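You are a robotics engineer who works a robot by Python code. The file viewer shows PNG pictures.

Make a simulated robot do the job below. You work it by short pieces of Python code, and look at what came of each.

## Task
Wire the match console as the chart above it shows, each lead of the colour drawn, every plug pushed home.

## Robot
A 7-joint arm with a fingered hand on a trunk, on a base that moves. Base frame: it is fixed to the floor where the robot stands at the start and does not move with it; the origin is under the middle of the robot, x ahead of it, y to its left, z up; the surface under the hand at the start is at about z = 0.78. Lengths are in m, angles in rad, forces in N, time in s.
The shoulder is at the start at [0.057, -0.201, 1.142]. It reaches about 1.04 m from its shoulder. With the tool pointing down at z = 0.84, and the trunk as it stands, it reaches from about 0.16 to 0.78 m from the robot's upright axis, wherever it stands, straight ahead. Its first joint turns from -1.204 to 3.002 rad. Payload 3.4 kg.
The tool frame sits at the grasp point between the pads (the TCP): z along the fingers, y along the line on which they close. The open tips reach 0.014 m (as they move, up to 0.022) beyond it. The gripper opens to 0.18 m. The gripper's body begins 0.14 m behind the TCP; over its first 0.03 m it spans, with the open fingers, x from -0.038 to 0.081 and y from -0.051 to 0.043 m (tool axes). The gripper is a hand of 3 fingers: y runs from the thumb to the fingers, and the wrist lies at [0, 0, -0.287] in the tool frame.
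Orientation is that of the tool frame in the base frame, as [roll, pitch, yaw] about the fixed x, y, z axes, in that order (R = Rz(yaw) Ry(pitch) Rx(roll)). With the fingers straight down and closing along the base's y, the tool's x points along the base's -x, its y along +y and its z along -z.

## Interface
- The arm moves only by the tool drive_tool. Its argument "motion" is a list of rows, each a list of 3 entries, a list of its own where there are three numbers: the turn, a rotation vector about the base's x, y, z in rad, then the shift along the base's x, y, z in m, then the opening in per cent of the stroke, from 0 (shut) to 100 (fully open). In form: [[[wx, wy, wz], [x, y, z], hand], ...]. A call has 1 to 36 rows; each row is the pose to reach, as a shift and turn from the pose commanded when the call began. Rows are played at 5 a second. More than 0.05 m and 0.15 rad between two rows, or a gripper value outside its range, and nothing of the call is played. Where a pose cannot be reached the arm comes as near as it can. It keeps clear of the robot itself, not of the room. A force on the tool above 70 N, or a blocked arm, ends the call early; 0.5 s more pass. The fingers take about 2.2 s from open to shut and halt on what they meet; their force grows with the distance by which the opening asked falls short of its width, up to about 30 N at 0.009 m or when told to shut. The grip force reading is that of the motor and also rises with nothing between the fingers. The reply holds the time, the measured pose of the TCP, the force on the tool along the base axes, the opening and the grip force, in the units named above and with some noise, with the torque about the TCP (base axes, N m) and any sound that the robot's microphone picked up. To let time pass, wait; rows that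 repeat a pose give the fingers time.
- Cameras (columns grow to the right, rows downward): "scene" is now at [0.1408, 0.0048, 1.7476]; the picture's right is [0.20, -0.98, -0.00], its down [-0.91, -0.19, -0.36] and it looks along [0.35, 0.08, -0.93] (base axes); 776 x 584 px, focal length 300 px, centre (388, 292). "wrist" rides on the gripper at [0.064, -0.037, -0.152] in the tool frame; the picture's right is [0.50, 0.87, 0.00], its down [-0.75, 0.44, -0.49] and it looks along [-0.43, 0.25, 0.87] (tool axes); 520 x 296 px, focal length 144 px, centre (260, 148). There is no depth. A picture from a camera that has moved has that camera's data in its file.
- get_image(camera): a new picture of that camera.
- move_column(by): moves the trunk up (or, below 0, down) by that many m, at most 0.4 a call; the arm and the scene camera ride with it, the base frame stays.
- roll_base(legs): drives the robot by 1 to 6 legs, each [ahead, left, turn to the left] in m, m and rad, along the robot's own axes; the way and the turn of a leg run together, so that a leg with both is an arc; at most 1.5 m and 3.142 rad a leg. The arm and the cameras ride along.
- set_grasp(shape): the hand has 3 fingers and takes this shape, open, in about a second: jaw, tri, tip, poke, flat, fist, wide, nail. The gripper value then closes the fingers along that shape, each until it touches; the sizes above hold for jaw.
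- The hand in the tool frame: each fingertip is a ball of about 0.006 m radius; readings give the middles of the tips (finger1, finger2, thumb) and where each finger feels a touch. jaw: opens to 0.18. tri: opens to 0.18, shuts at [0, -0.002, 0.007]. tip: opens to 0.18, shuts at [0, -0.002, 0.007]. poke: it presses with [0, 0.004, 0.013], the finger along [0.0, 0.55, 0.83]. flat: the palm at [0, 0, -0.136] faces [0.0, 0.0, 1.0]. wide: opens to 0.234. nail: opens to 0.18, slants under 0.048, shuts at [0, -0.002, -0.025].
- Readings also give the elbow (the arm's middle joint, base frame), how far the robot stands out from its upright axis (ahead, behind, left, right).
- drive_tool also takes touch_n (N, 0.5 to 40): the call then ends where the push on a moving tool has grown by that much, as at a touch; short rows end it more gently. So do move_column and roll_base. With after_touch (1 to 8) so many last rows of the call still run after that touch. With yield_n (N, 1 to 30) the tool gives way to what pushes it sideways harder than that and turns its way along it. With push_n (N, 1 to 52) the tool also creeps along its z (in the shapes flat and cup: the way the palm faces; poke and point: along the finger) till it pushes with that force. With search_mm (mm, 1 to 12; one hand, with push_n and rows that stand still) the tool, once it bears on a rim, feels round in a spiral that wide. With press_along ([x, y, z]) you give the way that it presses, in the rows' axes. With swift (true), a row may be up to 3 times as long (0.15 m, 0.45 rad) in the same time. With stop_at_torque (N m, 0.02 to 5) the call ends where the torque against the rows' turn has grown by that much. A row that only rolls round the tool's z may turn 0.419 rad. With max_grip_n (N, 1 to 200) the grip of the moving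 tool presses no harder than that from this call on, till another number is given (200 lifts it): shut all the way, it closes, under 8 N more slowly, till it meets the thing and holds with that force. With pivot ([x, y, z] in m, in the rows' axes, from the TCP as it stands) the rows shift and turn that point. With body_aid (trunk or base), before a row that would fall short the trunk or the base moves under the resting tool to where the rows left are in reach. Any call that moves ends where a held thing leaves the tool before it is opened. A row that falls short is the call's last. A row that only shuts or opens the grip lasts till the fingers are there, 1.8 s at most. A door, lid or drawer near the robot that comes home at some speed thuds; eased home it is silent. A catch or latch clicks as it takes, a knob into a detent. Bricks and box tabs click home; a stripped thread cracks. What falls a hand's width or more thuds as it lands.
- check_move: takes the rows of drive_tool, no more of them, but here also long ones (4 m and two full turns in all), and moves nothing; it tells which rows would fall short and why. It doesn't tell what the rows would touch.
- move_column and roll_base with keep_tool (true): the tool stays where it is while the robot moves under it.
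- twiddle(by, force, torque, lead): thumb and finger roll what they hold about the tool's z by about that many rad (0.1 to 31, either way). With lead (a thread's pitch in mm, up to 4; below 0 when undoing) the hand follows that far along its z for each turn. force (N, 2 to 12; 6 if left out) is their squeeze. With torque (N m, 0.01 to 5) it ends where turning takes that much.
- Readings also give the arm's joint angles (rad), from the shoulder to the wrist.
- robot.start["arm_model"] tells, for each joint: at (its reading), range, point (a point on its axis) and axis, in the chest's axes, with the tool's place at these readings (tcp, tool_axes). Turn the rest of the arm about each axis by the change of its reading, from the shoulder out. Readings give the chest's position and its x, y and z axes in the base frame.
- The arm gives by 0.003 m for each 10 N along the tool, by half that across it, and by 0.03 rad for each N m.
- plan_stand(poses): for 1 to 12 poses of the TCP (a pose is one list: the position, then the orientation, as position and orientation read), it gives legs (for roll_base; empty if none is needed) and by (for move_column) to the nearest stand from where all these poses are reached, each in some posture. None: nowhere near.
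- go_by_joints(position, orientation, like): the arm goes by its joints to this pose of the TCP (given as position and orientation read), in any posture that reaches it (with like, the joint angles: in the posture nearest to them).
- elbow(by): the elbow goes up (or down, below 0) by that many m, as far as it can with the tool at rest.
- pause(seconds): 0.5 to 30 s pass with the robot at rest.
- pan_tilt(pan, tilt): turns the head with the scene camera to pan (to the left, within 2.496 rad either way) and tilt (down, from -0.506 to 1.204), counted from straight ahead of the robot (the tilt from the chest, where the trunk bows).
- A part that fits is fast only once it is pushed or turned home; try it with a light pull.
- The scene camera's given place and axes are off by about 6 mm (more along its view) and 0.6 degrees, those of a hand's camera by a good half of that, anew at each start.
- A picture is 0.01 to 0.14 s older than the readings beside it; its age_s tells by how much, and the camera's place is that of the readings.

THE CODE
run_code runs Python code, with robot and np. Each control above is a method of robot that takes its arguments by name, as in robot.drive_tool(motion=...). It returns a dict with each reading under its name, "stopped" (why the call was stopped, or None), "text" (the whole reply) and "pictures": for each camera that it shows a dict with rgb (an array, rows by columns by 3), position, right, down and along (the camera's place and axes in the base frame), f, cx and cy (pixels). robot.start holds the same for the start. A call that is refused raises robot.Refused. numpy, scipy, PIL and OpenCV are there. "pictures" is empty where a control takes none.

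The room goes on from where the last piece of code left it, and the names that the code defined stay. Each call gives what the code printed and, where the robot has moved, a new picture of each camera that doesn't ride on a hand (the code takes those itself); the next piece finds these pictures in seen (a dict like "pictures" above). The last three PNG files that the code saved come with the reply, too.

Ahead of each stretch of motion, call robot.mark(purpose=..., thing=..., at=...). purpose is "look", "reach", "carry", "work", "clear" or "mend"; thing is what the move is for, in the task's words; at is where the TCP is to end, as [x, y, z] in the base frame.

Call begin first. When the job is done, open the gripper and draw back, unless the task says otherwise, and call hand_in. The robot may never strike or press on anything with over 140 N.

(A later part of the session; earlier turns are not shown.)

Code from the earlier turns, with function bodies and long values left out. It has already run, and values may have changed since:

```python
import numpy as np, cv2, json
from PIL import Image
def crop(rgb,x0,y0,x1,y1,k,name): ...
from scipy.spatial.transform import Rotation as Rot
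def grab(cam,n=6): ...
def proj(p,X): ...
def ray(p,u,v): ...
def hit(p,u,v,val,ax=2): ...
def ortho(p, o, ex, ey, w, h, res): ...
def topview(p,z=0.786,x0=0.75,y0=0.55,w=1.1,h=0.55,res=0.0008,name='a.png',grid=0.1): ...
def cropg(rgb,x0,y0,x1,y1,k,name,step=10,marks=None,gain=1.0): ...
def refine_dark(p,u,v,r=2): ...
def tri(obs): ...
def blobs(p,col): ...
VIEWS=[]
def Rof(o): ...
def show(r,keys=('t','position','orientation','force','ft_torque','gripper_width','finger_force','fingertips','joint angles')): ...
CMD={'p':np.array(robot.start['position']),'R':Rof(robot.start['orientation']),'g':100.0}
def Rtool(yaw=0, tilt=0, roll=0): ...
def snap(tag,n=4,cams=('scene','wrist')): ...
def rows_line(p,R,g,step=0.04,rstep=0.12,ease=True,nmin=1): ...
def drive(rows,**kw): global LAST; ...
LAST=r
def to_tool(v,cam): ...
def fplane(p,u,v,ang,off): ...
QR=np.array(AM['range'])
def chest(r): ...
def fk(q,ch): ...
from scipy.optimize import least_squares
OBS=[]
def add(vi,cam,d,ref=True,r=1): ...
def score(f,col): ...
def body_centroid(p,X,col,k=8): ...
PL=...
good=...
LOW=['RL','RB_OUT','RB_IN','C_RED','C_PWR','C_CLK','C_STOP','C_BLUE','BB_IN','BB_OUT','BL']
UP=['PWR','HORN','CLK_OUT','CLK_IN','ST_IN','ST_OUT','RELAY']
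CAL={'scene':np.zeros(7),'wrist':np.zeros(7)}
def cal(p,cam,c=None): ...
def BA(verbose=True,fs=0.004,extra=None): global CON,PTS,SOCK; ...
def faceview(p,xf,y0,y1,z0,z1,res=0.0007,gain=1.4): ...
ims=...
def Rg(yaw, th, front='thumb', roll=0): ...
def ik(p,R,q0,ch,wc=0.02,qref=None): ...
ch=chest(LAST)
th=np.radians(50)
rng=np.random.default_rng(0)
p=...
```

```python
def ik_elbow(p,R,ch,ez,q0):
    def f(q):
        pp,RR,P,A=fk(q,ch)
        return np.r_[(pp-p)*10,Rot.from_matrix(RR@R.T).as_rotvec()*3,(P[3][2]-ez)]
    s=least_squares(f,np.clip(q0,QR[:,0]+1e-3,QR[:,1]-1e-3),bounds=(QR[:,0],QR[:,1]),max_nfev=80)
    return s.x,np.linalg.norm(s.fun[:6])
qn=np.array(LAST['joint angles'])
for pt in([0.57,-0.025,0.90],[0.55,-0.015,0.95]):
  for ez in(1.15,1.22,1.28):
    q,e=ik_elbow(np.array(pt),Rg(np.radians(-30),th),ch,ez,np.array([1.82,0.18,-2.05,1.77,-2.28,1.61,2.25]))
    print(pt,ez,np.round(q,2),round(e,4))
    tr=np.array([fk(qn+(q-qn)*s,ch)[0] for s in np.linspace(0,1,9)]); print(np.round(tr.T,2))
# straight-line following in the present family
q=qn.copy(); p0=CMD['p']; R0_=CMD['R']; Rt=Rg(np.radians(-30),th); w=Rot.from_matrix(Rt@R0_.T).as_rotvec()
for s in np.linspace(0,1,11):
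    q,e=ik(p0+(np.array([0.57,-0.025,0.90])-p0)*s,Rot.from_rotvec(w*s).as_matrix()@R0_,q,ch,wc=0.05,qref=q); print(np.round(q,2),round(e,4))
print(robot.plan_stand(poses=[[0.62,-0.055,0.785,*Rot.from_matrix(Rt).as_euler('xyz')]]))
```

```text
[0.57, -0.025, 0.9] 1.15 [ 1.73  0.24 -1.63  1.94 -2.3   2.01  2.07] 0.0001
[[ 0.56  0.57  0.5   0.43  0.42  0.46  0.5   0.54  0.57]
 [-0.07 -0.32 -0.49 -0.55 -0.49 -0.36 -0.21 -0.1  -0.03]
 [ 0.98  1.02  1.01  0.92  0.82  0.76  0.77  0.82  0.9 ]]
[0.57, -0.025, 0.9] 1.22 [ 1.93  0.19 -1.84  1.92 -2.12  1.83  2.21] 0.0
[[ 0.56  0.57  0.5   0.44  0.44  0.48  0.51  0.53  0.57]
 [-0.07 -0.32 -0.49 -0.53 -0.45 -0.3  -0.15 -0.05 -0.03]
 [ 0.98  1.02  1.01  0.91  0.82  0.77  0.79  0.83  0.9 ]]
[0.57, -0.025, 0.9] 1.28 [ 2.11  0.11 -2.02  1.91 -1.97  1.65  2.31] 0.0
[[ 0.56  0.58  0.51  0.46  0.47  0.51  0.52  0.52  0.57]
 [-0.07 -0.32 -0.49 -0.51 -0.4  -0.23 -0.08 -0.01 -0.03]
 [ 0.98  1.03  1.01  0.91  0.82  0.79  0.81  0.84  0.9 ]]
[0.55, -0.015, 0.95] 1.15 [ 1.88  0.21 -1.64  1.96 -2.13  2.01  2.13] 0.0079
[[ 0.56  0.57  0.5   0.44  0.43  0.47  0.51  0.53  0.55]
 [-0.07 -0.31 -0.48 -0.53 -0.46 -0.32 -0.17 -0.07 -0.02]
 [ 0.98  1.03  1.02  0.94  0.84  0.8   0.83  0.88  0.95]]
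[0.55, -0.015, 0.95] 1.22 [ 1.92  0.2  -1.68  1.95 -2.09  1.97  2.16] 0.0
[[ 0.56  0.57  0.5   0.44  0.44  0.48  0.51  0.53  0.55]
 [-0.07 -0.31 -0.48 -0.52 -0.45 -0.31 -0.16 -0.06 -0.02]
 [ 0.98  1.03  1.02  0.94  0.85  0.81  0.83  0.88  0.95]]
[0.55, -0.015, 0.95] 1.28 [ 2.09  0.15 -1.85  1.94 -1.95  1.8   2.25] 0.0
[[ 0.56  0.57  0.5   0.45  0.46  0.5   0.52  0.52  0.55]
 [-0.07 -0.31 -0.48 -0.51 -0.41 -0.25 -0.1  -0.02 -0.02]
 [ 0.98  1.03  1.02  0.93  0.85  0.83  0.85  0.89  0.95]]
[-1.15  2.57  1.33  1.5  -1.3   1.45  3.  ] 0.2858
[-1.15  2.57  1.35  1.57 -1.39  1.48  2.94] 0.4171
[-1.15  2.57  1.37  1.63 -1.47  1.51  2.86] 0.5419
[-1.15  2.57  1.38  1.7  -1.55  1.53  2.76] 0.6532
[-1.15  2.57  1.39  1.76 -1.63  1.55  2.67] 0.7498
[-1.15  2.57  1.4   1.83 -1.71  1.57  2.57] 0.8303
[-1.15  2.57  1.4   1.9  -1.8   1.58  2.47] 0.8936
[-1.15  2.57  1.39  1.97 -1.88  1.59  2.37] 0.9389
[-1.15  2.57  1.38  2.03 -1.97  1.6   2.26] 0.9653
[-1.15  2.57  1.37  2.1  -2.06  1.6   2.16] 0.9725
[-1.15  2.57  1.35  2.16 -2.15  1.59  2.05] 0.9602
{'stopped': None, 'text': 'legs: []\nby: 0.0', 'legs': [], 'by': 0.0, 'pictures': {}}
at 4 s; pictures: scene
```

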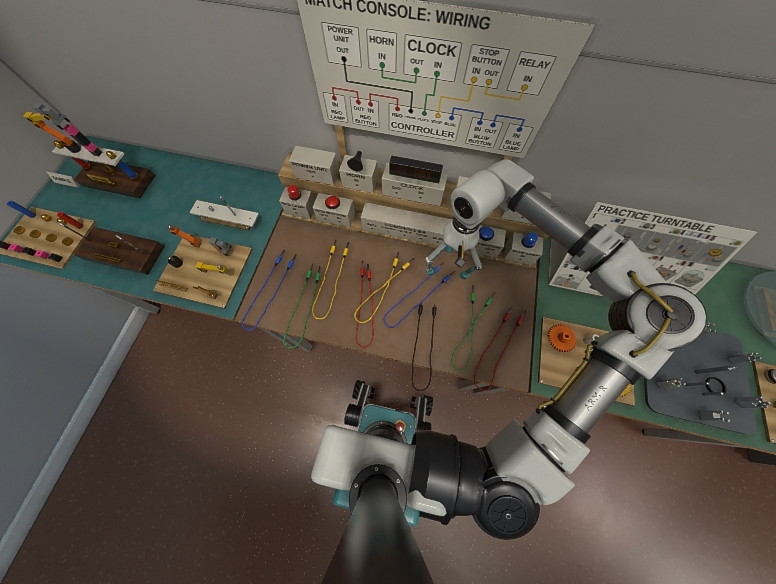

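```python
def sync(r):
    global LAST
    LAST=r; CMD['p']=np.array(r['position']); CMD['R']=Rof(r['orientation'])
pt=np.array([0.53,-0.03,0.97]); Rt=Rg(np.radians(-30),np.radians(35))
q,e=ik_elbow(pt,Rt,ch,1.26,np.array([1.82,0.18,-2.05,1.77,-2.28,1.61,2.25])); print(q,e)
robot.mark(purpose='reach',thing='blue lead, first plug',at=[0.62,-0.055,0.785])
try:
    r=robot.go_by_joints(position=[float(a) for a in pt],orientation=[float(a) for a in Rot.from_matrix(Rt).as_euler('xyz')],like=[float(a) for a in q]); print(r['text']); sync(r)
except robot.Refused as ex: print('refused',ex)
```

```text
[ 2.0336  0.3443 -1.659   1.9382 -1.8008  1.7857  2.0546] 9.42260062435645e-10
t: 11.7
position: [0.5299, -0.0292, 0.9694]
orientation: [-2.532, 0.0, -2.096]
force: [-0.1, -0.9, 0.4]
ft_torque: [-0.02, 0.0, 0.01]
gripper_width: 0.0814
finger_force: 0.0
shape: nail
fingertips: [[0.041, 0.0238, 0.0065], [-0.0408, 0.0229, 0.0065], [0.0002, -0.0465, 0.0065]]
joint angles: [2.145, 0.314, -1.777, 1.932, -1.723, 1.679, 2.087]
elbow: [0.3985, -0.2901, 1.2969]
trunk travel left (down, up): [-0.248, 0.294]
robot x, y, heading: [0.0008, -0.0002, -0.001]
stands out: [0.577, 0.256, 0.239, 0.358]
chest position: [0.0416, -0.0031, 1.1427]
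chest axes: [[0.9917, 0.0003, -0.1287], [0.0, 1.0, 0.0025], [0.1287, -0.0025, 0.9917]]
head pan, tilt: [0.204, 1.197]
at 12 s; pictures: scene
```

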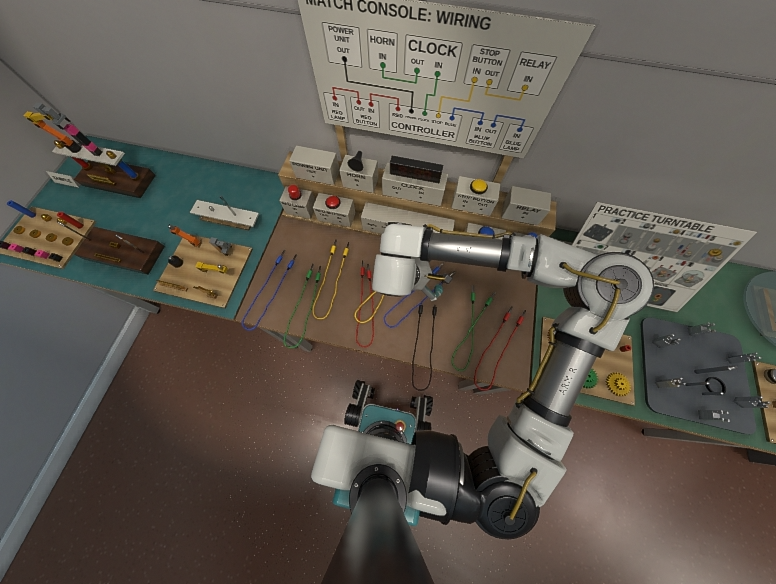

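```python
v=snap('hover2',6)
cropg(v['wrist']['rgb'],0,0,520,296,2.7,'c.png',gain=1.4,step=20)
def fl(rows): return [[[float(a) for a in w],[float(a) for a in d],float(g)] for w,d,g in rows]
def ok(rows):
    t=robot.check_move(motion=fl(rows))['text']
    if 'fall short' in t.split('\n')[0] and not t.lower().startswith('no'): print('CHECK:',t); return False
    return True
TH=np.radians(50)
def pinch_off(r=0.015): return np.array([0,r/2,0.0068])   # middle between the side tips, tool frame
def tcp_for(c,R,r=0.015): return np.array(c)-R@pinch_off(r)
yaw=np.radians(-30); Rt=Rg(yaw,TH); ax=np.array([np.cos(yaw),np.sin(yaw),0])
c=PTS['p_B2a']-0.007*ax+np.array([0,0,0.06])-0.025*ax
CMD['g']=100.0
rows=rows_line(tcp_for(c,Rt),Rt,17.0,step=0.03,nmin=11)
print(robot.check_move(motion=fl(rows))['text'])
if ok(rows):
    r=robot.set_grasp(shape='tip'); LAST=r
    r=drive(rows); print(r['text'])
    v=snap('pre1',6)
    cropg(v['wrist']['rgb'],60,0,460,296,3.5,'a.png',gain=1.4,step=20)
    cropg(v['scene']['rgb'],350,190,500,330,8,'b.png',gain=1.4)
```

```text
every row is in reach
fingertips at the last pose, as now bent (base frame): [[0.567, -0.071, 0.831], [0.608, 0.0, 0.832], [0.627, -0.058, 0.885]]
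t: 15.4
position: [0.5953, -0.0402, 0.8556]
orientation: [-2.27, -0.001, -2.092]
force: [-0.5, 0.1, -0.2]
ft_torque: [-0.02, 0.01, 0.02]
gripper_width: 0.0272
finger_force: 0.1
shape: tip
fingertips: [[0.0116, 0.0076, 0.0057], [-0.0123, 0.0071, 0.0052], [-0.0003, -0.0162, 0.0057]]
joint angles: [1.96, 0.147, -2.025, 1.854, -2.119, 1.649, 2.274]
elbow: [0.4312, -0.2301, 1.2348]
joints allow a turn about the tool's z of: [1.047, -5.411]
trunk travel left (down, up): [-0.248, 0.294]
robot x, y, heading: [0.0008, -0.0002, -0.001]
stands out: [0.618, 0.256, 0.239, 0.304]
chest position: [0.0392, -0.0008, 1.1464]
chest axes: [[0.9924, 0.0002, -0.1233], [0.0, 1.0, 0.0019], [0.1233, -0.0019, 0.9924]]
head pan, tilt: [0.204, 1.197]
at 15 s; pictures: scene, c.png, a.png, b.png
```

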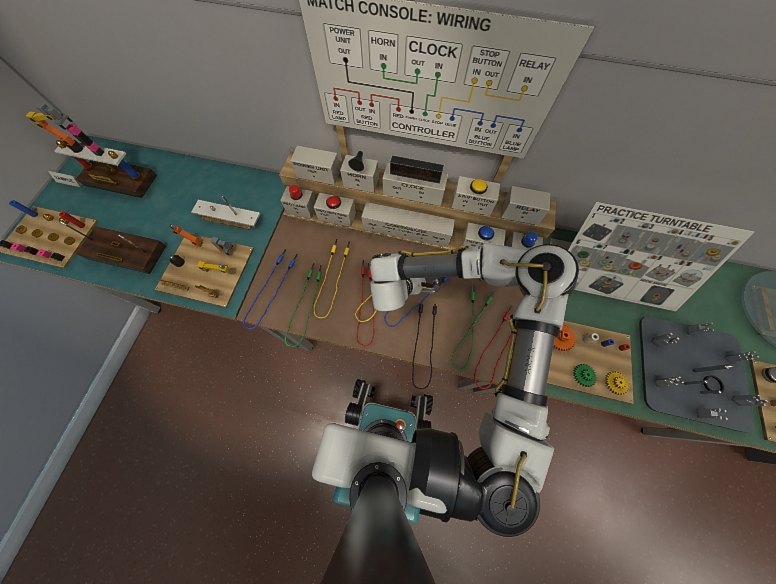

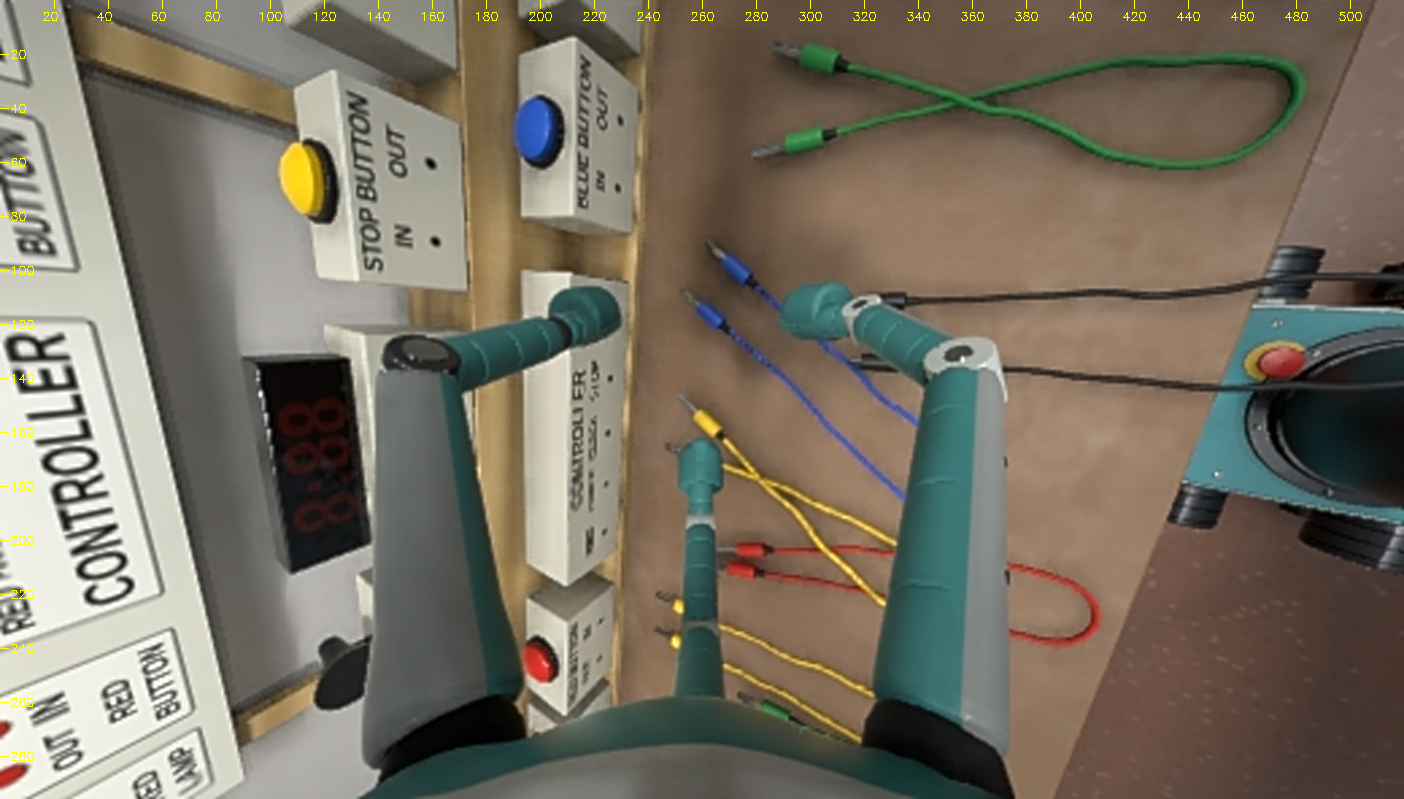

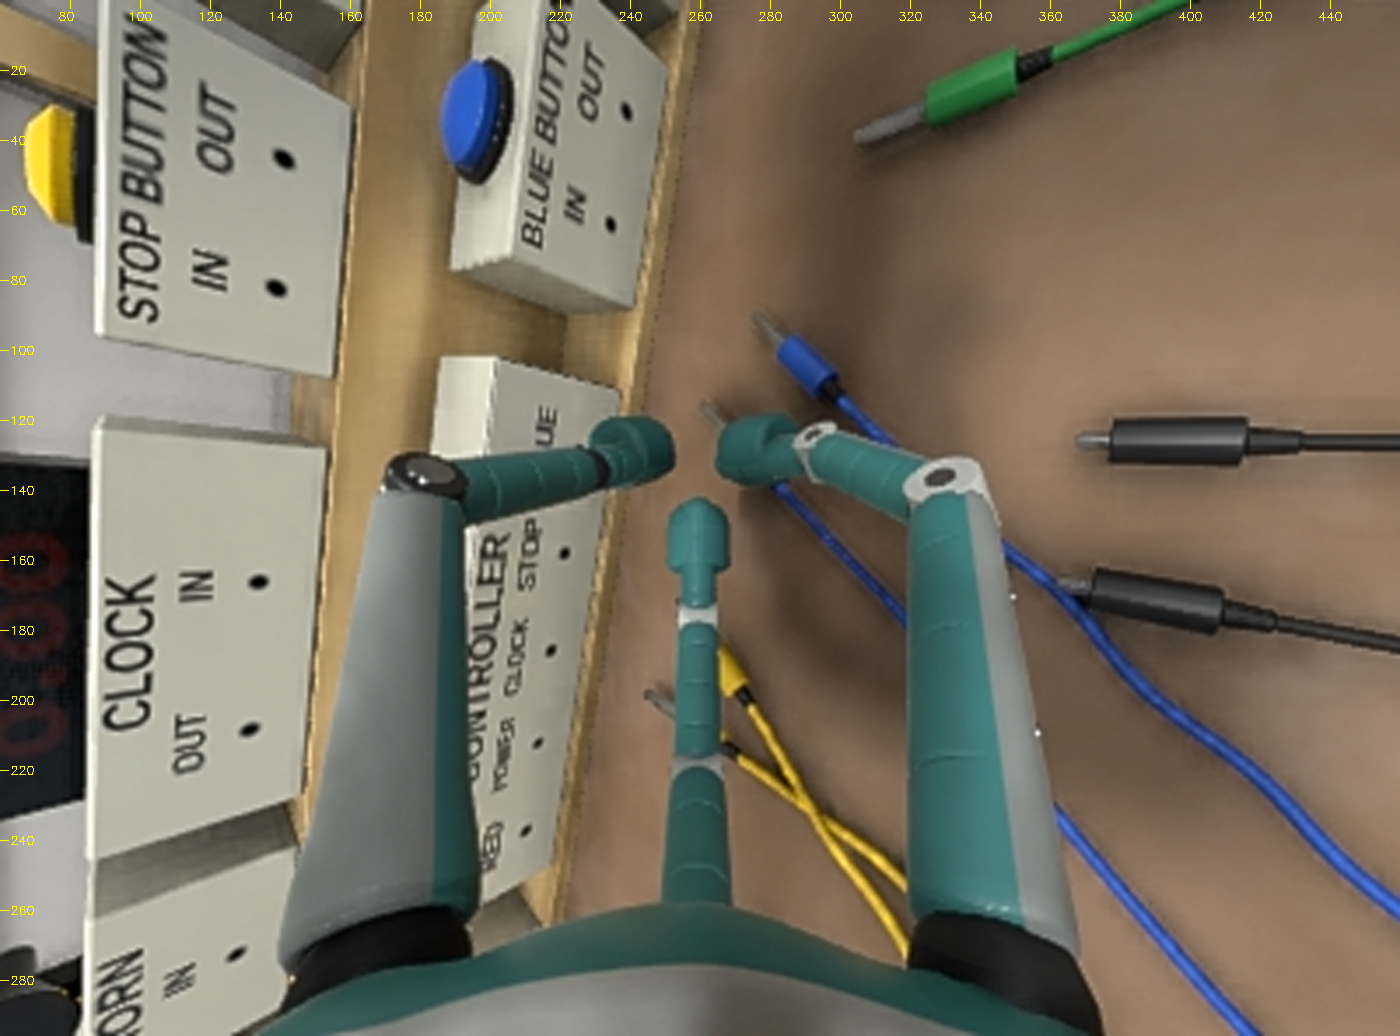

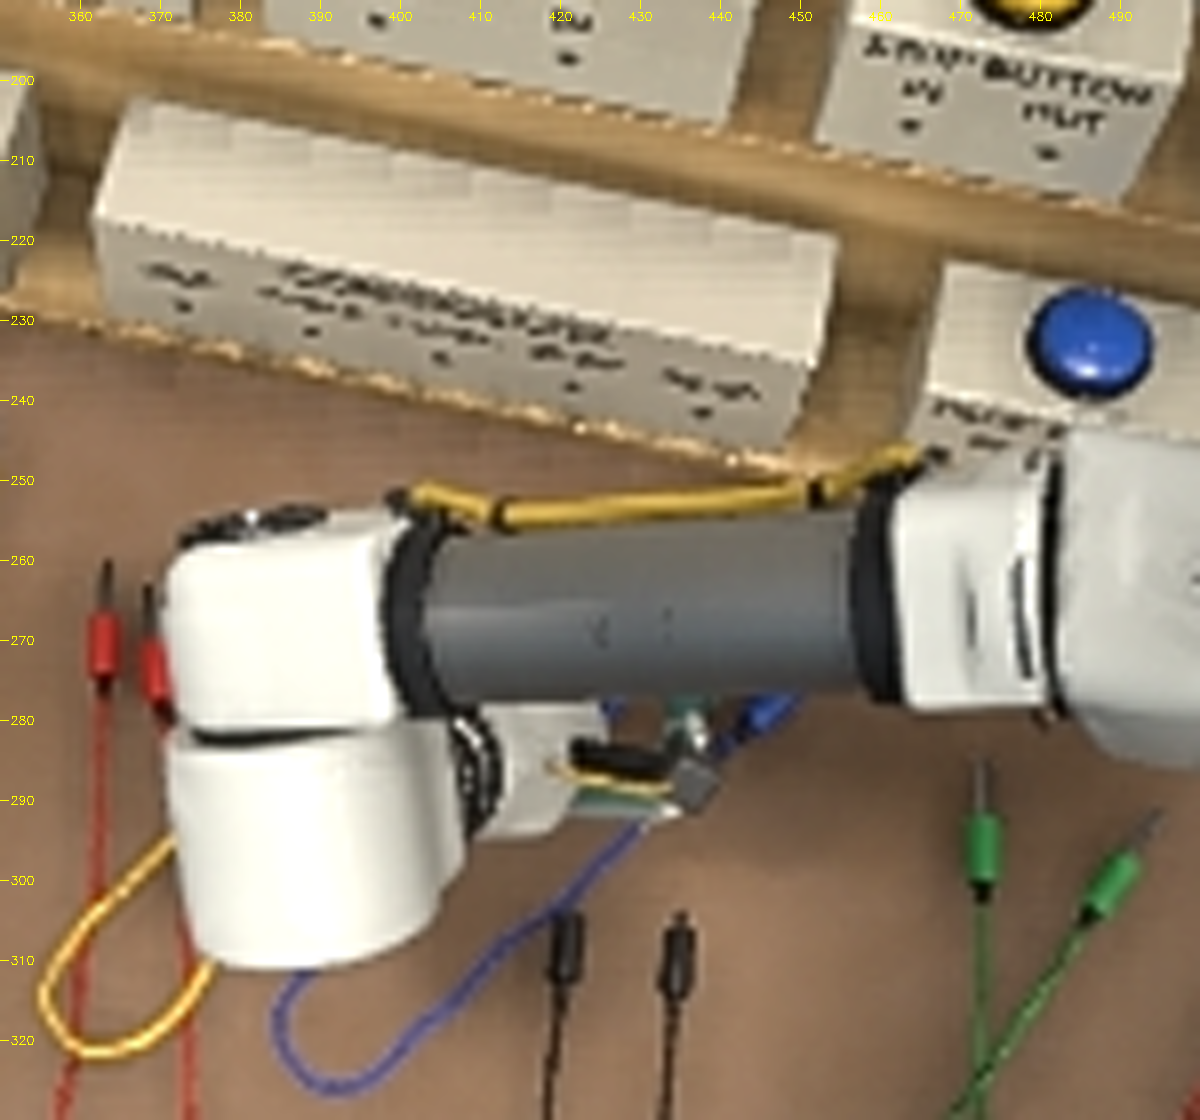

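```python
def fit_hole(p,X,rad=0.0035):
    # centroid of the dark hole near the projection of X; None if not clean
    uv=proj(p,X); dep=(X-p['position'])@p['along']
    if dep<0.03 or not(8<uv[0]<p['cx']*2-8 and 8<uv[1]<p['cy']*2-8): return None
    Rz=Rot.from_euler('z',CON[0]).as_matrix(); res=0.00025; h=0.011
    g=p['f32'].mean(2); c,r=np.meshgrid(np.arange(-h,h+1e-9,res),np.arange(-h,h+1e-9,res))
    def patch(X):
        P=X+c[...,None]*Rz[:,1]+r[...,None]*np.array([0,0,1.]); q=proj(p,P).astype(np.float32)
        return cv2.remap(g,q[...,0]-0.5,q[...,1]-0.5,cv2.INTER_LINEAR),cv2.remap(p['f32'],q[...,0]-0.5,q[...,1]-0.5,cv2.INTER_LINEAR)
    X=X.copy(); rr=np.hypot(c,r)
    for it in range(5):
        a,col=patch(X); ring=(rr>0.008)&(rr<0.0105); bg=np.median(a[ring]); w=np.clip(bg*0.93-a,0,None)*(rr<0.0085)
        if w.sum()<=0: return None
        X=X+Rz[:,1]*(w*c).sum()/w.sum()+np.array([0,0,1.])*(w*r).sum()/w.sum()
    rc=col[ring]; sat=np.abs(rc/rc.mean(1,keepdims=True)-np.median(rc/rc.mean(1,keepdims=True),0)).max()
    q=a[ring].std()/bg; con=1-a[rr<0.002].mean()/bg; tint=np.median(rc[:,1])/np.median(rc[:,0])
    if q>0.09 or con<0.2 or sat>0.15 or bg<70 or tint>1.12: return None
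    return proj(p,X),X
USED=set()
def auto_obs(vi,cam,maxd=0.55,tol=0.006,verbose=True):
    global OBS
    p=cal(VIEWS[vi][cam],cam); OBS=[o for o in OBS if not(o[0]==vi and o[1]==cam and o[2] in SOCK)]; out={}
    for n,X in SOCK.items():
        if n in USED or np.linalg.norm(X-p['position'])>maxd: continue
        h=fit_hole(p,X)
        if h is not None and np.linalg.norm(h[1]-X)<tol: OBS.append((vi,cam,n,*h[0])); out[n]=h[1]-X
    if verbose: print(vi,cam,{k:np.round(v[1:]*1000,1).tolist() for k,v in out.items()})
    return out
for vi in(1,2,3): auto_obs(vi,'wrist')
for vi,ns in[(2,['G2a','G2b','B2a','B2b','Y2b']),(3,['G2a','B2b','Kb'])]:
    for n in ns:
        c=body_centroid(cal(VIEWS[vi]['wrist'],'wrist'),PTS['p_'+n],n[0].lower()); OBS.append((vi,'wrist','p_'+n,*c))
BA()
for vi in(1,2,3): auto_obs(vi,'wrist')
BA()
for k,v in PTS.items(): print(k,v)
print(robot.check_move(motion=[[[0,0,0],[0,0,0],17.]])['text'])
p=to_tool({'r':VIEWS[3]['r'],'wrist':cal(VIEWS[3]['wrist'],'wrist')},'wrist')
cropg(p['rgb'],215,105,305,185,12,'a.png',gain=1.6,marks=[proj(p,np.array(t)) for t in VIEWS[3]['r']['fingertips']])
```

```text
1 wrist {'C_PWR': [-0.1, 0.0], 'C_CLK': [0.4, 0.1], 'C_STOP': [0.0, -0.5], 'BB_IN': [-0.0, -0.8], 'HORN': [0.2, 0.1], 'CLK_IN': [-0.2, 0.0], 'ST_IN': [-0.2, -0.2], 'ST_OUT': [-0.0, -0.2]}
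2 wrist {'ST_OUT': [-3.7, 4.2]}
3 wrist {'BB_IN': [-2.0, 5.6], 'BB_OUT': [-1.1, 5.6], 'ST_IN': [-3.4, 3.5], 'ST_OUT': [-2.6, 3.5]}
scene [ 0.0001 -0.0021  0.0034  0.0021 -0.0041 -0.0074  0.001 ] 
  sd [0.0027 0.0032 0.0046 0.0031 0.0025 0.0028 0.0037]
wrist [ 0.0013  0.0013 -0.0043  0.0029 -0.0041  0.0071  0.0019] 
  sd [0.0006 0.0006 0.002  0.0012 0.0014 0.0027 0.0032]
con [-0.0272  0.7246  0.8147  0.7988  0.9396  0.7858] 
  sd [0.0034 0.0012 0.0017 0.0013 0.0016 0.0018]
y [ 0.5062  0.3939  0.3382  0.2157  0.1552  0.0955  0.0355 -0.0242 -0.146  -0.2018 -0.314   0.4361  0.2801  0.1454  0.0653 -0.0766 -0.1326 -0.2648] 
  sd [0.0039 0.0035 0.0032 0.0029 0.0027 0.0025 0.0024 0.0024 0.0023 0.0024 0.0024 0.0035 0.003  0.0026 0.0024 0.0022 0.0022 0.0023]
rms 0.11220614681149332
1 wrist {'C_PWR': [-0.3, -0.2], 'C_CLK': [-0.1, -0.2], 'C_STOP': [-0.3, -0.8], 'BB_IN': [-0.5, -1.0], 'HORN': [-0.5, -0.3], 'CLK_IN': [-0.2, -0.3], 'ST_IN': [-0.2, -0.5], 'ST_OUT': [-0.1, -0.6]}
2 wrist {'C_RED': [-1.5, 1.6], 'C_PWR': [-0.7, 1.5], 'C_CLK': [-0.6, 1.7], 'C_STOP': [-0.4, 1.1], 'BB_IN': [-0.8, -0.0], 'BB_OUT': [-1.0, -0.2], 'ST_IN': [-0.6, 0.6], 'ST_OUT': [-0.6, 0.4]}
3 wrist {'C_RED': [0.2, 0.7], 'C_PWR': [0.7, 0.7], 'C_CLK': [0.2, 0.6], 'C_STOP': [0.1, 0.5], 'BB_IN': [0.1, 0.1], 'BB_OUT': [0.1, 0.1], 'HORN': [0.8, 1.2], 'CLK_OUT': [0.1, 0.8], 'CLK_IN': [0.2, 0.5], 'ST_IN': [0.1, 0.1], 'ST_OUT': [0.2, -0.1]}
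scene [ 0.0003 -0.002   0.0041  0.0019 -0.0039 -0.0102  0.0011] 
  sd [0.0026 0.0032 0.0044 0.003  0.0024 0.0019 0.0036]
wrist [ 0.0009  0.0015 -0.0048  0.0031 -0.0025  0.0038  0.0028] 
  sd [0.0005 0.0005 0.0019 0.0011 0.001  0.0016 0.0031]
con [-0.0239  0.7239  0.8156  0.7981  0.9402  0.7868] 
  sd [0.0022 0.001  0.0015 0.0011 0.0014 0.0016]
y [ 0.5029  0.3909  0.3353  0.2128  0.1529  0.0932  0.0334 -0.0263 -0.148  -0.2037 -0.3156  0.4332  0.2778  0.1431  0.0632 -0.0784 -0.1342 -0.2665] 
  sd [0.0028 0.0024 0.0022 0.0019 0.0018 0.0016 0.0016 0.0017 0.0016 0.0017 0.0018 0.0025 0.002  0.0017 0.0016 0.0015 0.0016 0.0017]
rms 0.11051745911723879
RL [0.7357 0.4855 0.8156]
RB_OUT [0.733  0.3735 0.8156]
RB_IN [0.7317 0.3179 0.8156]
C_RED [0.7288 0.1954 0.8156]
C_PWR [0.7273 0.1356 0.8156]
C_CLK [0.7259 0.0759 0.8156]
C_STOP [0.7245 0.016  0.8156]
C_BLUE [ 0.723  -0.0436  0.8156]
BB_IN [ 0.7201 -0.1652  0.8156]
BB_OUT [ 0.7188 -0.221   0.8156]
BL [ 0.7161 -0.3329  0.8156]
PWR [0.8082 0.414  0.9402]
HORN [0.8045 0.2586 0.9402]
CLK_OUT [0.8013 0.124  0.9402]
CLK_IN [0.7994 0.0441 0.9402]
ST_IN [ 0.796  -0.0975  0.9402]
ST_OUT [ 0.7946 -0.1533  0.9402]
RELAY [ 0.7915 -0.2855  0.9402]
p_B1a [0.5482 0.4972 0.7868]
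p_B1b [0.5401 0.4502 0.7868]
p_B2a [ 0.6269 -0.0555  0.7868]
p_B2b [ 0.6035 -0.0974  0.7868]
p_G1a [0.5171 0.3737 0.7868]
p_G1b [0.5151 0.3416 0.7868]
p_G2a [ 0.5545 -0.1942  0.7868]
p_G2b [ 0.5503 -0.2483  0.7868]
p_Ka [ 0.4732 -0.0292  0.7868]
p_Kb [ 0.4769 -0.0754  0.7868]
p_R1a [0.5675 0.1943 0.7868]
p_R1b [0.5607 0.169  0.7868]
p_R2a [ 0.5087 -0.3103  0.7868]
p_R2b [ 0.5054 -0.3541  0.7868]
p_Y1a [0.6303 0.3195 0.7868]
p_Y1b [0.6294 0.2718 0.7868]
p_Y2a [0.6267 0.0884 0.7868]
p_Y2b [0.6206 0.0502 0.7868]
every row is in reach
fingertips at the last pose, as now bent (base frame): [[0.59, -0.05, 0.845], [0.602, -0.029, 0.845], [0.609, -0.047, 0.862]]
at 15 s; pictures: scene, a.png
```

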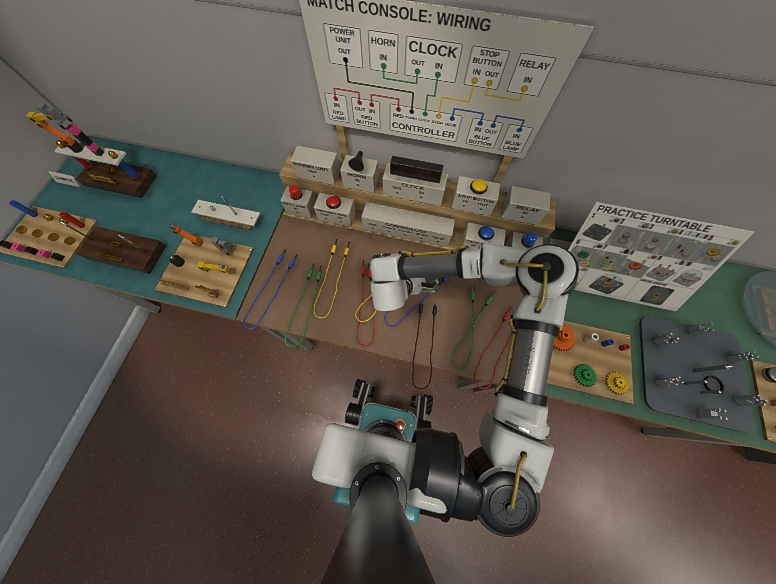

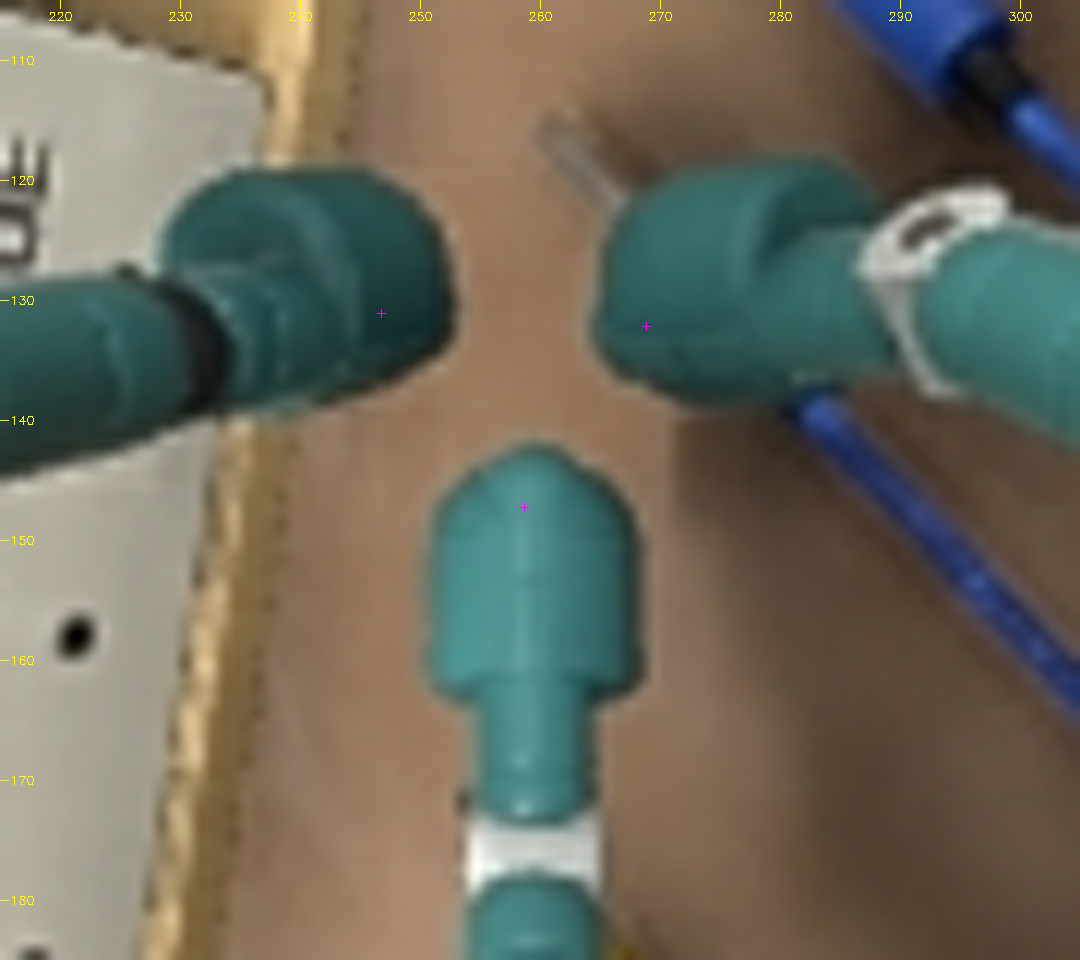

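```python
def tips(r):
    R=Rof(r['orientation']); return np.array(r['position'])+np.array(r['fingertips'])@R.T
def brief(r):
    base=set(robot.start.keys())-{'stopped'}
    print('t',r['t'],'pos',r['position'],'F',r['force'],'T',r['ft_torque'],'w',r['gripper_width'],'ff',r['finger_force'])
    print('  tips(tool)',r['fingertips'],'q',r['joint angles'])
    for line in r['text'].split('\n'):
        if line.split(':')[0] not in base and not line.startswith('joints allow'): print('  >',line)
yaw=np.radians(-31); Rt=Rg(yaw,TH); ax=np.array([np.cos(yaw),np.sin(yaw),0])
c=PTS['p_B2a']-0.008*ax
rows=rows_line(tcp_for(c+[0,0,0.018],Rt),Rt,25.0,step=0.025,nmin=4)
if ok(rows):
    r=drive(rows); brief(r); print(tips(r))
    v=snap('pre2',4,cams=('wrist',))
    p=cal(v['wrist'],'wrist')
    cropg(p['rgb'],205,85,325,185,10,'a.png',gain=1.6,marks=[proj(p,PTS['p_B2a']+ax*s) for s in(-0.025,-0.015,0.015,0.043)])
```

```text
t 16.7 pos [0.6188, -0.0525, 0.8159] F [-0.1, -0.2, -0.5] T [-0.02, 0.04, -0.02] w 0.0455 ff 0.1
  tips(tool) [[0.0255, 0.0155, 0.0077], [-0.0253, 0.0157, 0.0075], [0.0, -0.0293, 0.0073]] q [1.892, 0.152, -2.07, 1.777, -2.19, 1.6, 2.271]
[[ 0.6022 -0.0722  0.799 ]
 [ 0.6282 -0.0285  0.7991]
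 [ 0.6397 -0.0651  0.8337]]
at 17 s; pictures: scene, a.png
```

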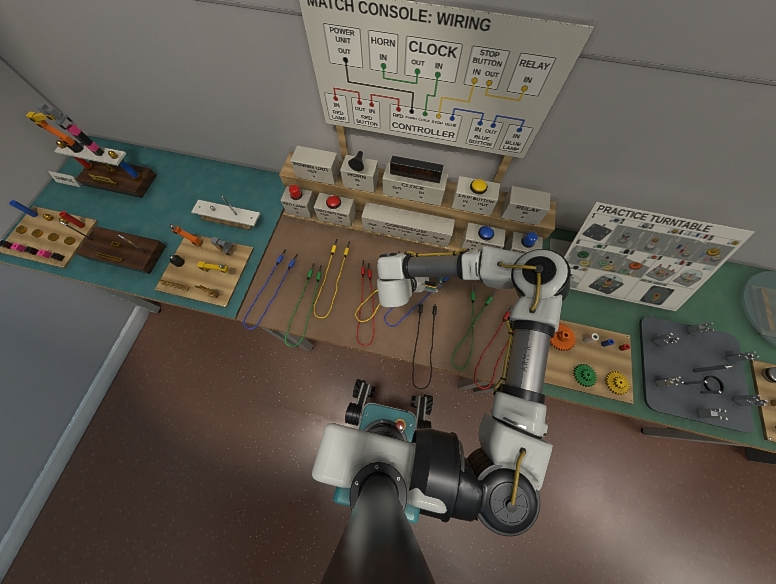

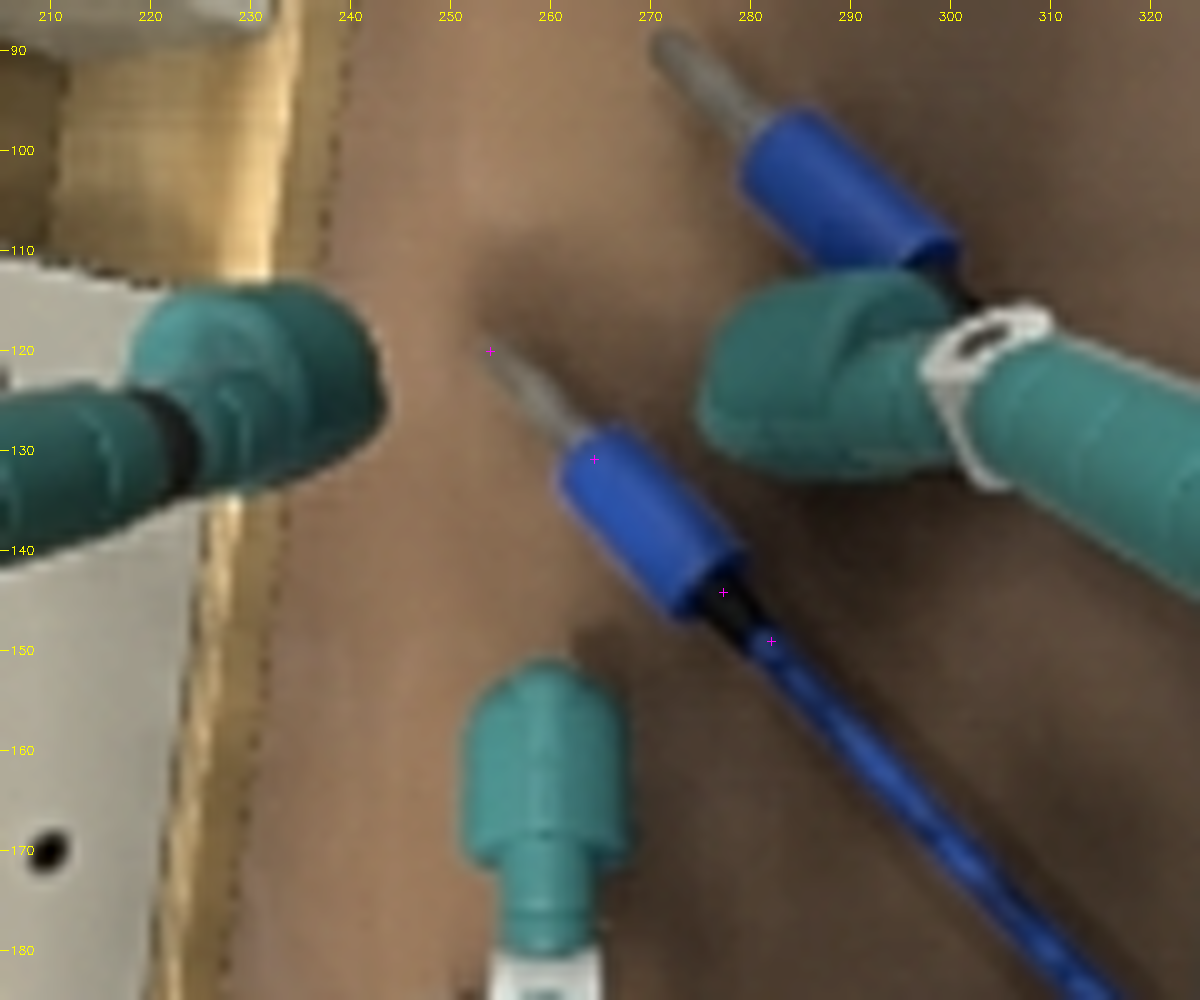

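```python
rows=[[[0,0,0],[0,0,-0.004*i],21.0] for i in (1,2)]+[[[0,0,0],[0,0,-0.008-0.002*i],21.0] for i in range(1,7)]
r=drive(rows,touch_n=3); brief(r); print(tips(r))
v=snap('down1',4,cams=('wrist',))
p=cal(v['wrist'],'wrist')
cropg(p['rgb'],205,85,325,185,10,'a.png',gain=1.6,marks=[proj(p,PTS['p_B2a']+ax*s) for s in(-0.025,-0.015,0.015,0.043)]+[proj(p,t) for t in tips(r)])
```

```text
t 18.9 pos [0.6204, -0.0523, 0.7997] F [0.8, -0.8, 3.3] T [0.0, -0.01, 0.01] w 0.0395 ff 0.1
  tips(tool) [[0.0224, 0.0114, 0.0073], [-0.0222, 0.0124, 0.0077], [-0.0006, -0.0249, 0.0071]] q [1.861, 0.145, -2.082, 1.759, -2.217, 1.593, 2.279]
  > touch: [[0.0206, 0.0153, 0.0147], [-0.0198, 0.0144, 0.0135], -]
  > stopped in row 8: the force on the tool changed by as much as was asked; the commanded pose now lies on the row's line, as far along as the tool got
[[ 0.6074 -0.0706  0.7862]
 [ 0.6301 -0.0322  0.7853]
 [ 0.639  -0.0629  0.8143]]
at 19 s; pictures: scene, a.png
```

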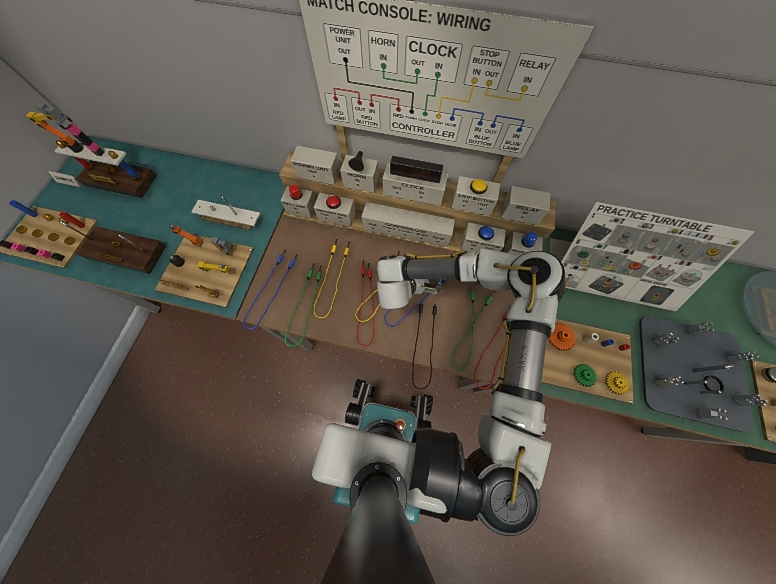

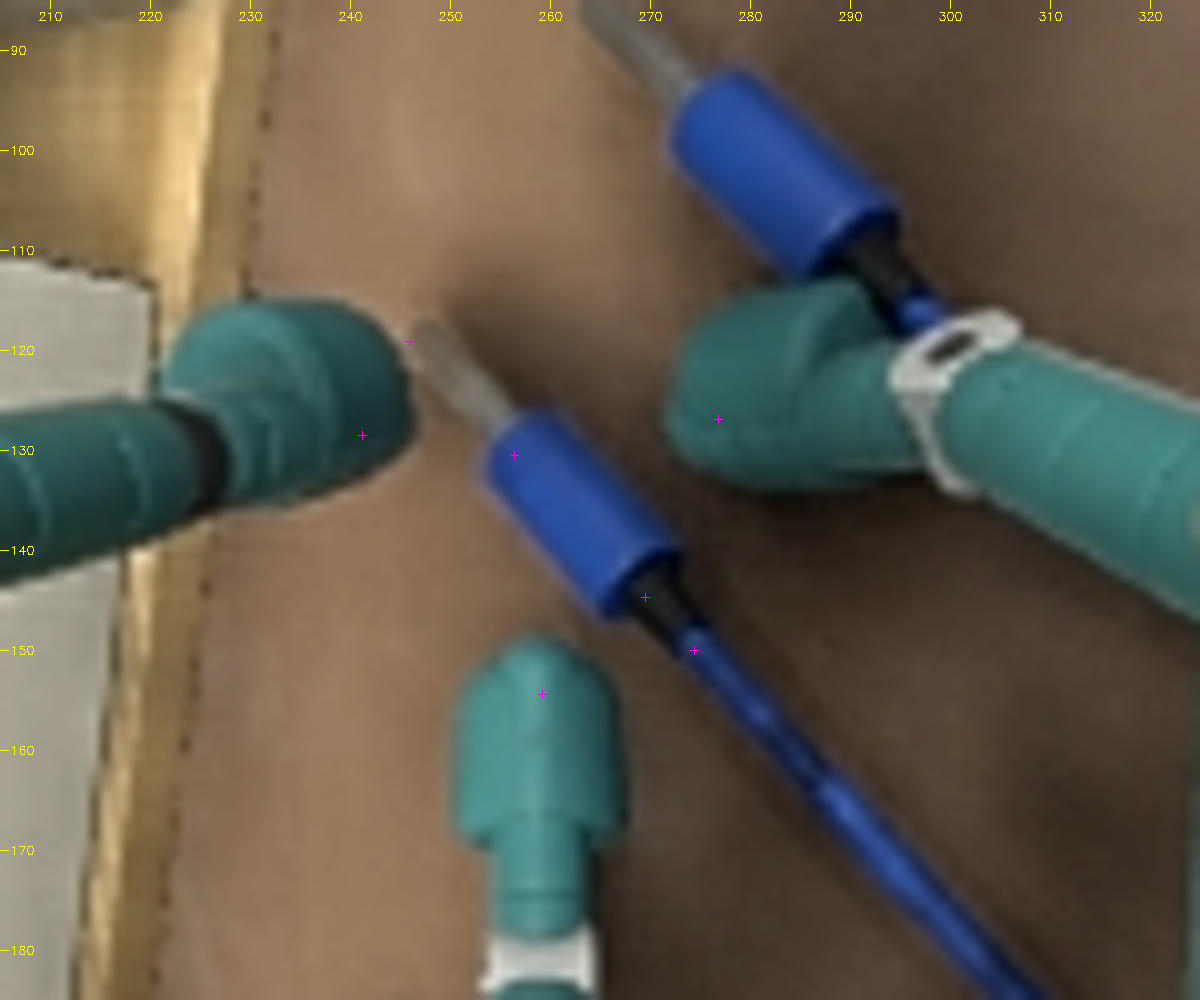

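```python
robot.mark(purpose='reach',thing='blue lead, first plug',at=[0.620,-0.052,0.797])
rows=[[[0,0,0],[0,0,-0.0005],17.5],[[0,0,0],[0,0,-0.0015],14],[[0,0,0],[0,0,-0.0025],10.5],[[0,0,0],[0,0,-0.0025],6.5],[[0,0,0],[0,0,-0.0025],6.5]]
r=drive(rows); brief(r); print(tips(r))
v=snap('grip1',4,cams=('wrist',))
p=cal(v['wrist'],'wrist')
cropg(p['rgb'],205,85,325,185,10,'a.png',gain=1.6,marks=[proj(p,PTS['p_B2a']+ax*s) for s in(-0.025,-0.015,0.015,0.043)]+[proj(p,t) for t in tips(r)])
```

```text
t 21.0 pos [0.62, -0.0516, 0.7981] F [0.8, 0.5, 3.3] T [0.01, -0.02, -0.01] w 0.0178 ff 22.8
  tips(tool) [[0.008, -0.0023, 0.0035], [-0.0093, 0.0018, 0.0047], [0.0003, -0.001, 0.0003]] q [1.857, 0.143, -2.082, 1.756, -2.22, 1.592, 2.283]
  > mean force: [0.58, 0.04, 2.75]
  > touch: [[0.0063, -0.001, 0.0071], [-0.006, 0.0039, 0.0113], [0.0014, -0.0013, 0.0042]]
[[ 0.6194 -0.0606  0.7976]
 [ 0.6269 -0.0449  0.7938]
 [ 0.6206 -0.0523  0.7987]]
at 21 s; pictures: scene, a.png
```

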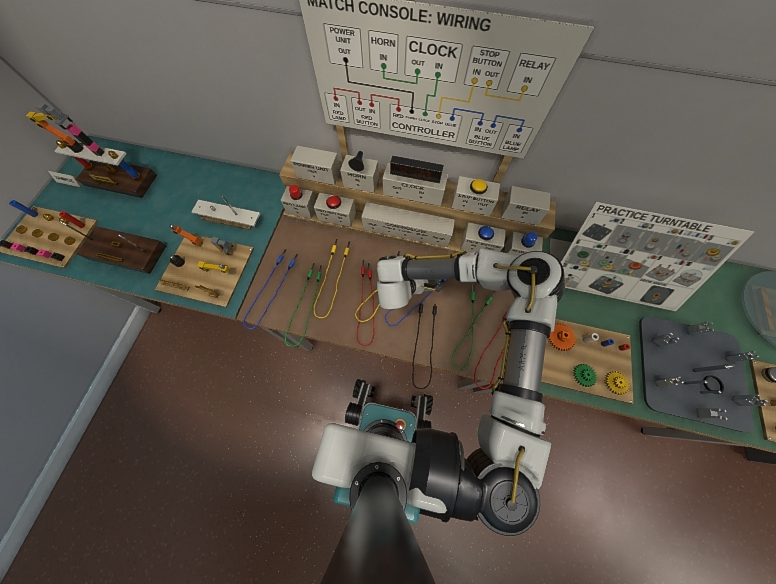

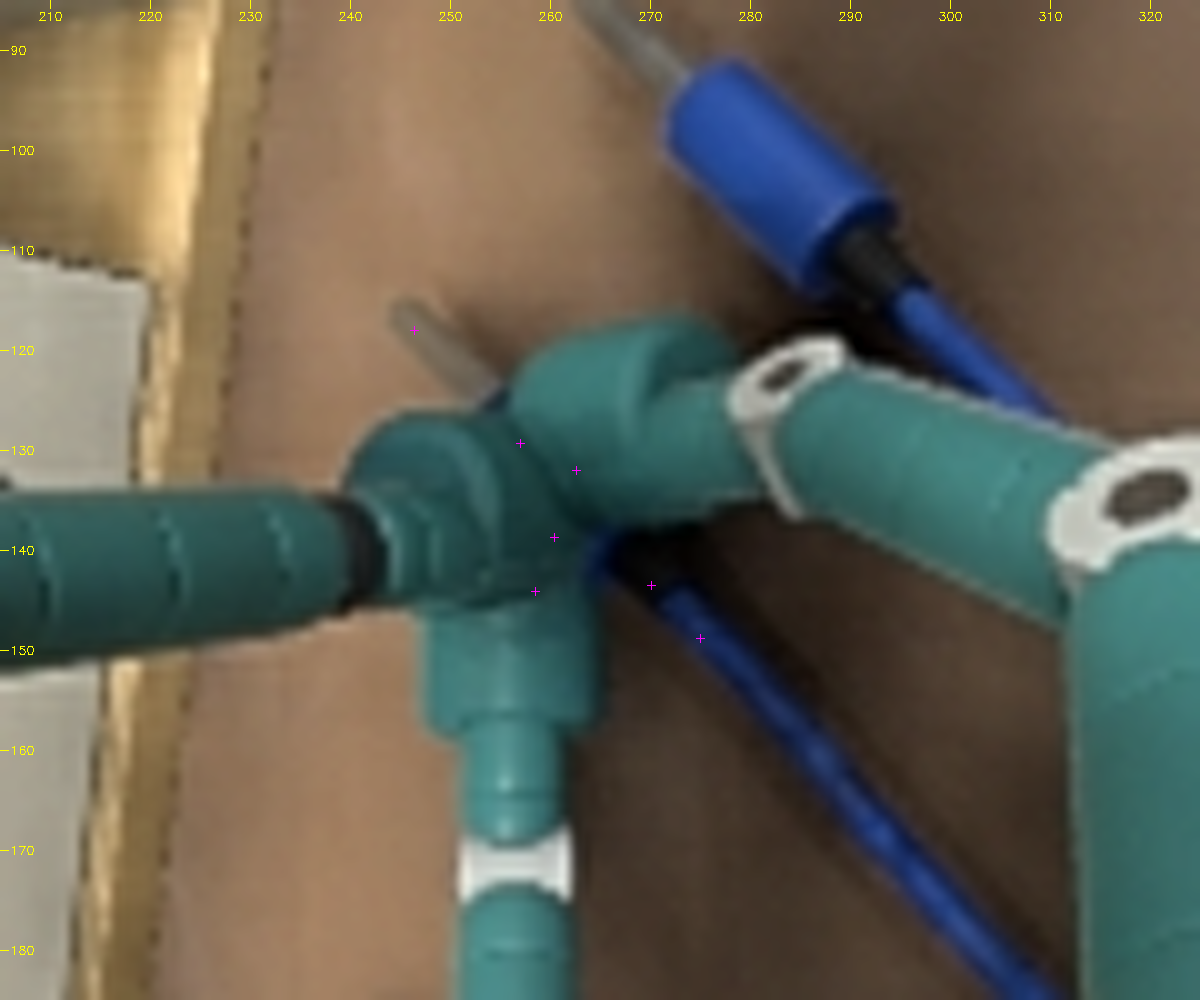

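```python
robot.mark(purpose='mend',thing='blue lead, first plug',at=[0.620,-0.052,0.805])
for g,dz in((10,0.006),(14,0.0),(18,0.0)):
    r=drive([[[0,0,0],[0,0,dz],g]]); print(g); brief(r)
```

```text
10
t 21.8 pos [0.6207, -0.0522, 0.8025] F [0.3, -0.3, -0.3] T [-0.01, 0.0, 0.02] w 0.0164 ff 0.0
  tips(tool) [[0.0131, 0.0065, 0.0071], [-0.0132, 0.0064, 0.0067], [-0.0012, -0.0136, 0.0072]] q [1.862, 0.147, -2.079, 1.763, -2.213, 1.595, 2.279]
14
t 22.5 pos [0.6209, -0.0522, 0.8028] F [0.2, 0.0, -0.2] T [-0.01, 0.03, -0.03] w 0.0244 ff 0.1
  tips(tool) [[0.0163, 0.0091, 0.0071], [-0.016, 0.009, 0.0067], [-0.0002, -0.0185, 0.0067]] q [1.864, 0.147, -2.079, 1.763, -2.213, 1.597, 2.279]
  > mean force: [-0.27, 0.11, -0.21]
18
t 23.1 pos [0.6209, -0.0522, 0.8027] F [0.1, 0.0, -0.6] T [0.01, -0.02, 0.01] w 0.0316 ff 0.1
  tips(tool) [[0.0185, 0.0105, 0.0068], [-0.0191, 0.0113, 0.0067], [-0.0002, -0.023, 0.0064]] q [1.864, 0.145, -2.079, 1.763, -2.213, 1.597, 2.279]
  > mean force: [-0.21, -0.08, 0.4]
at 23 s; pictures: scene
```

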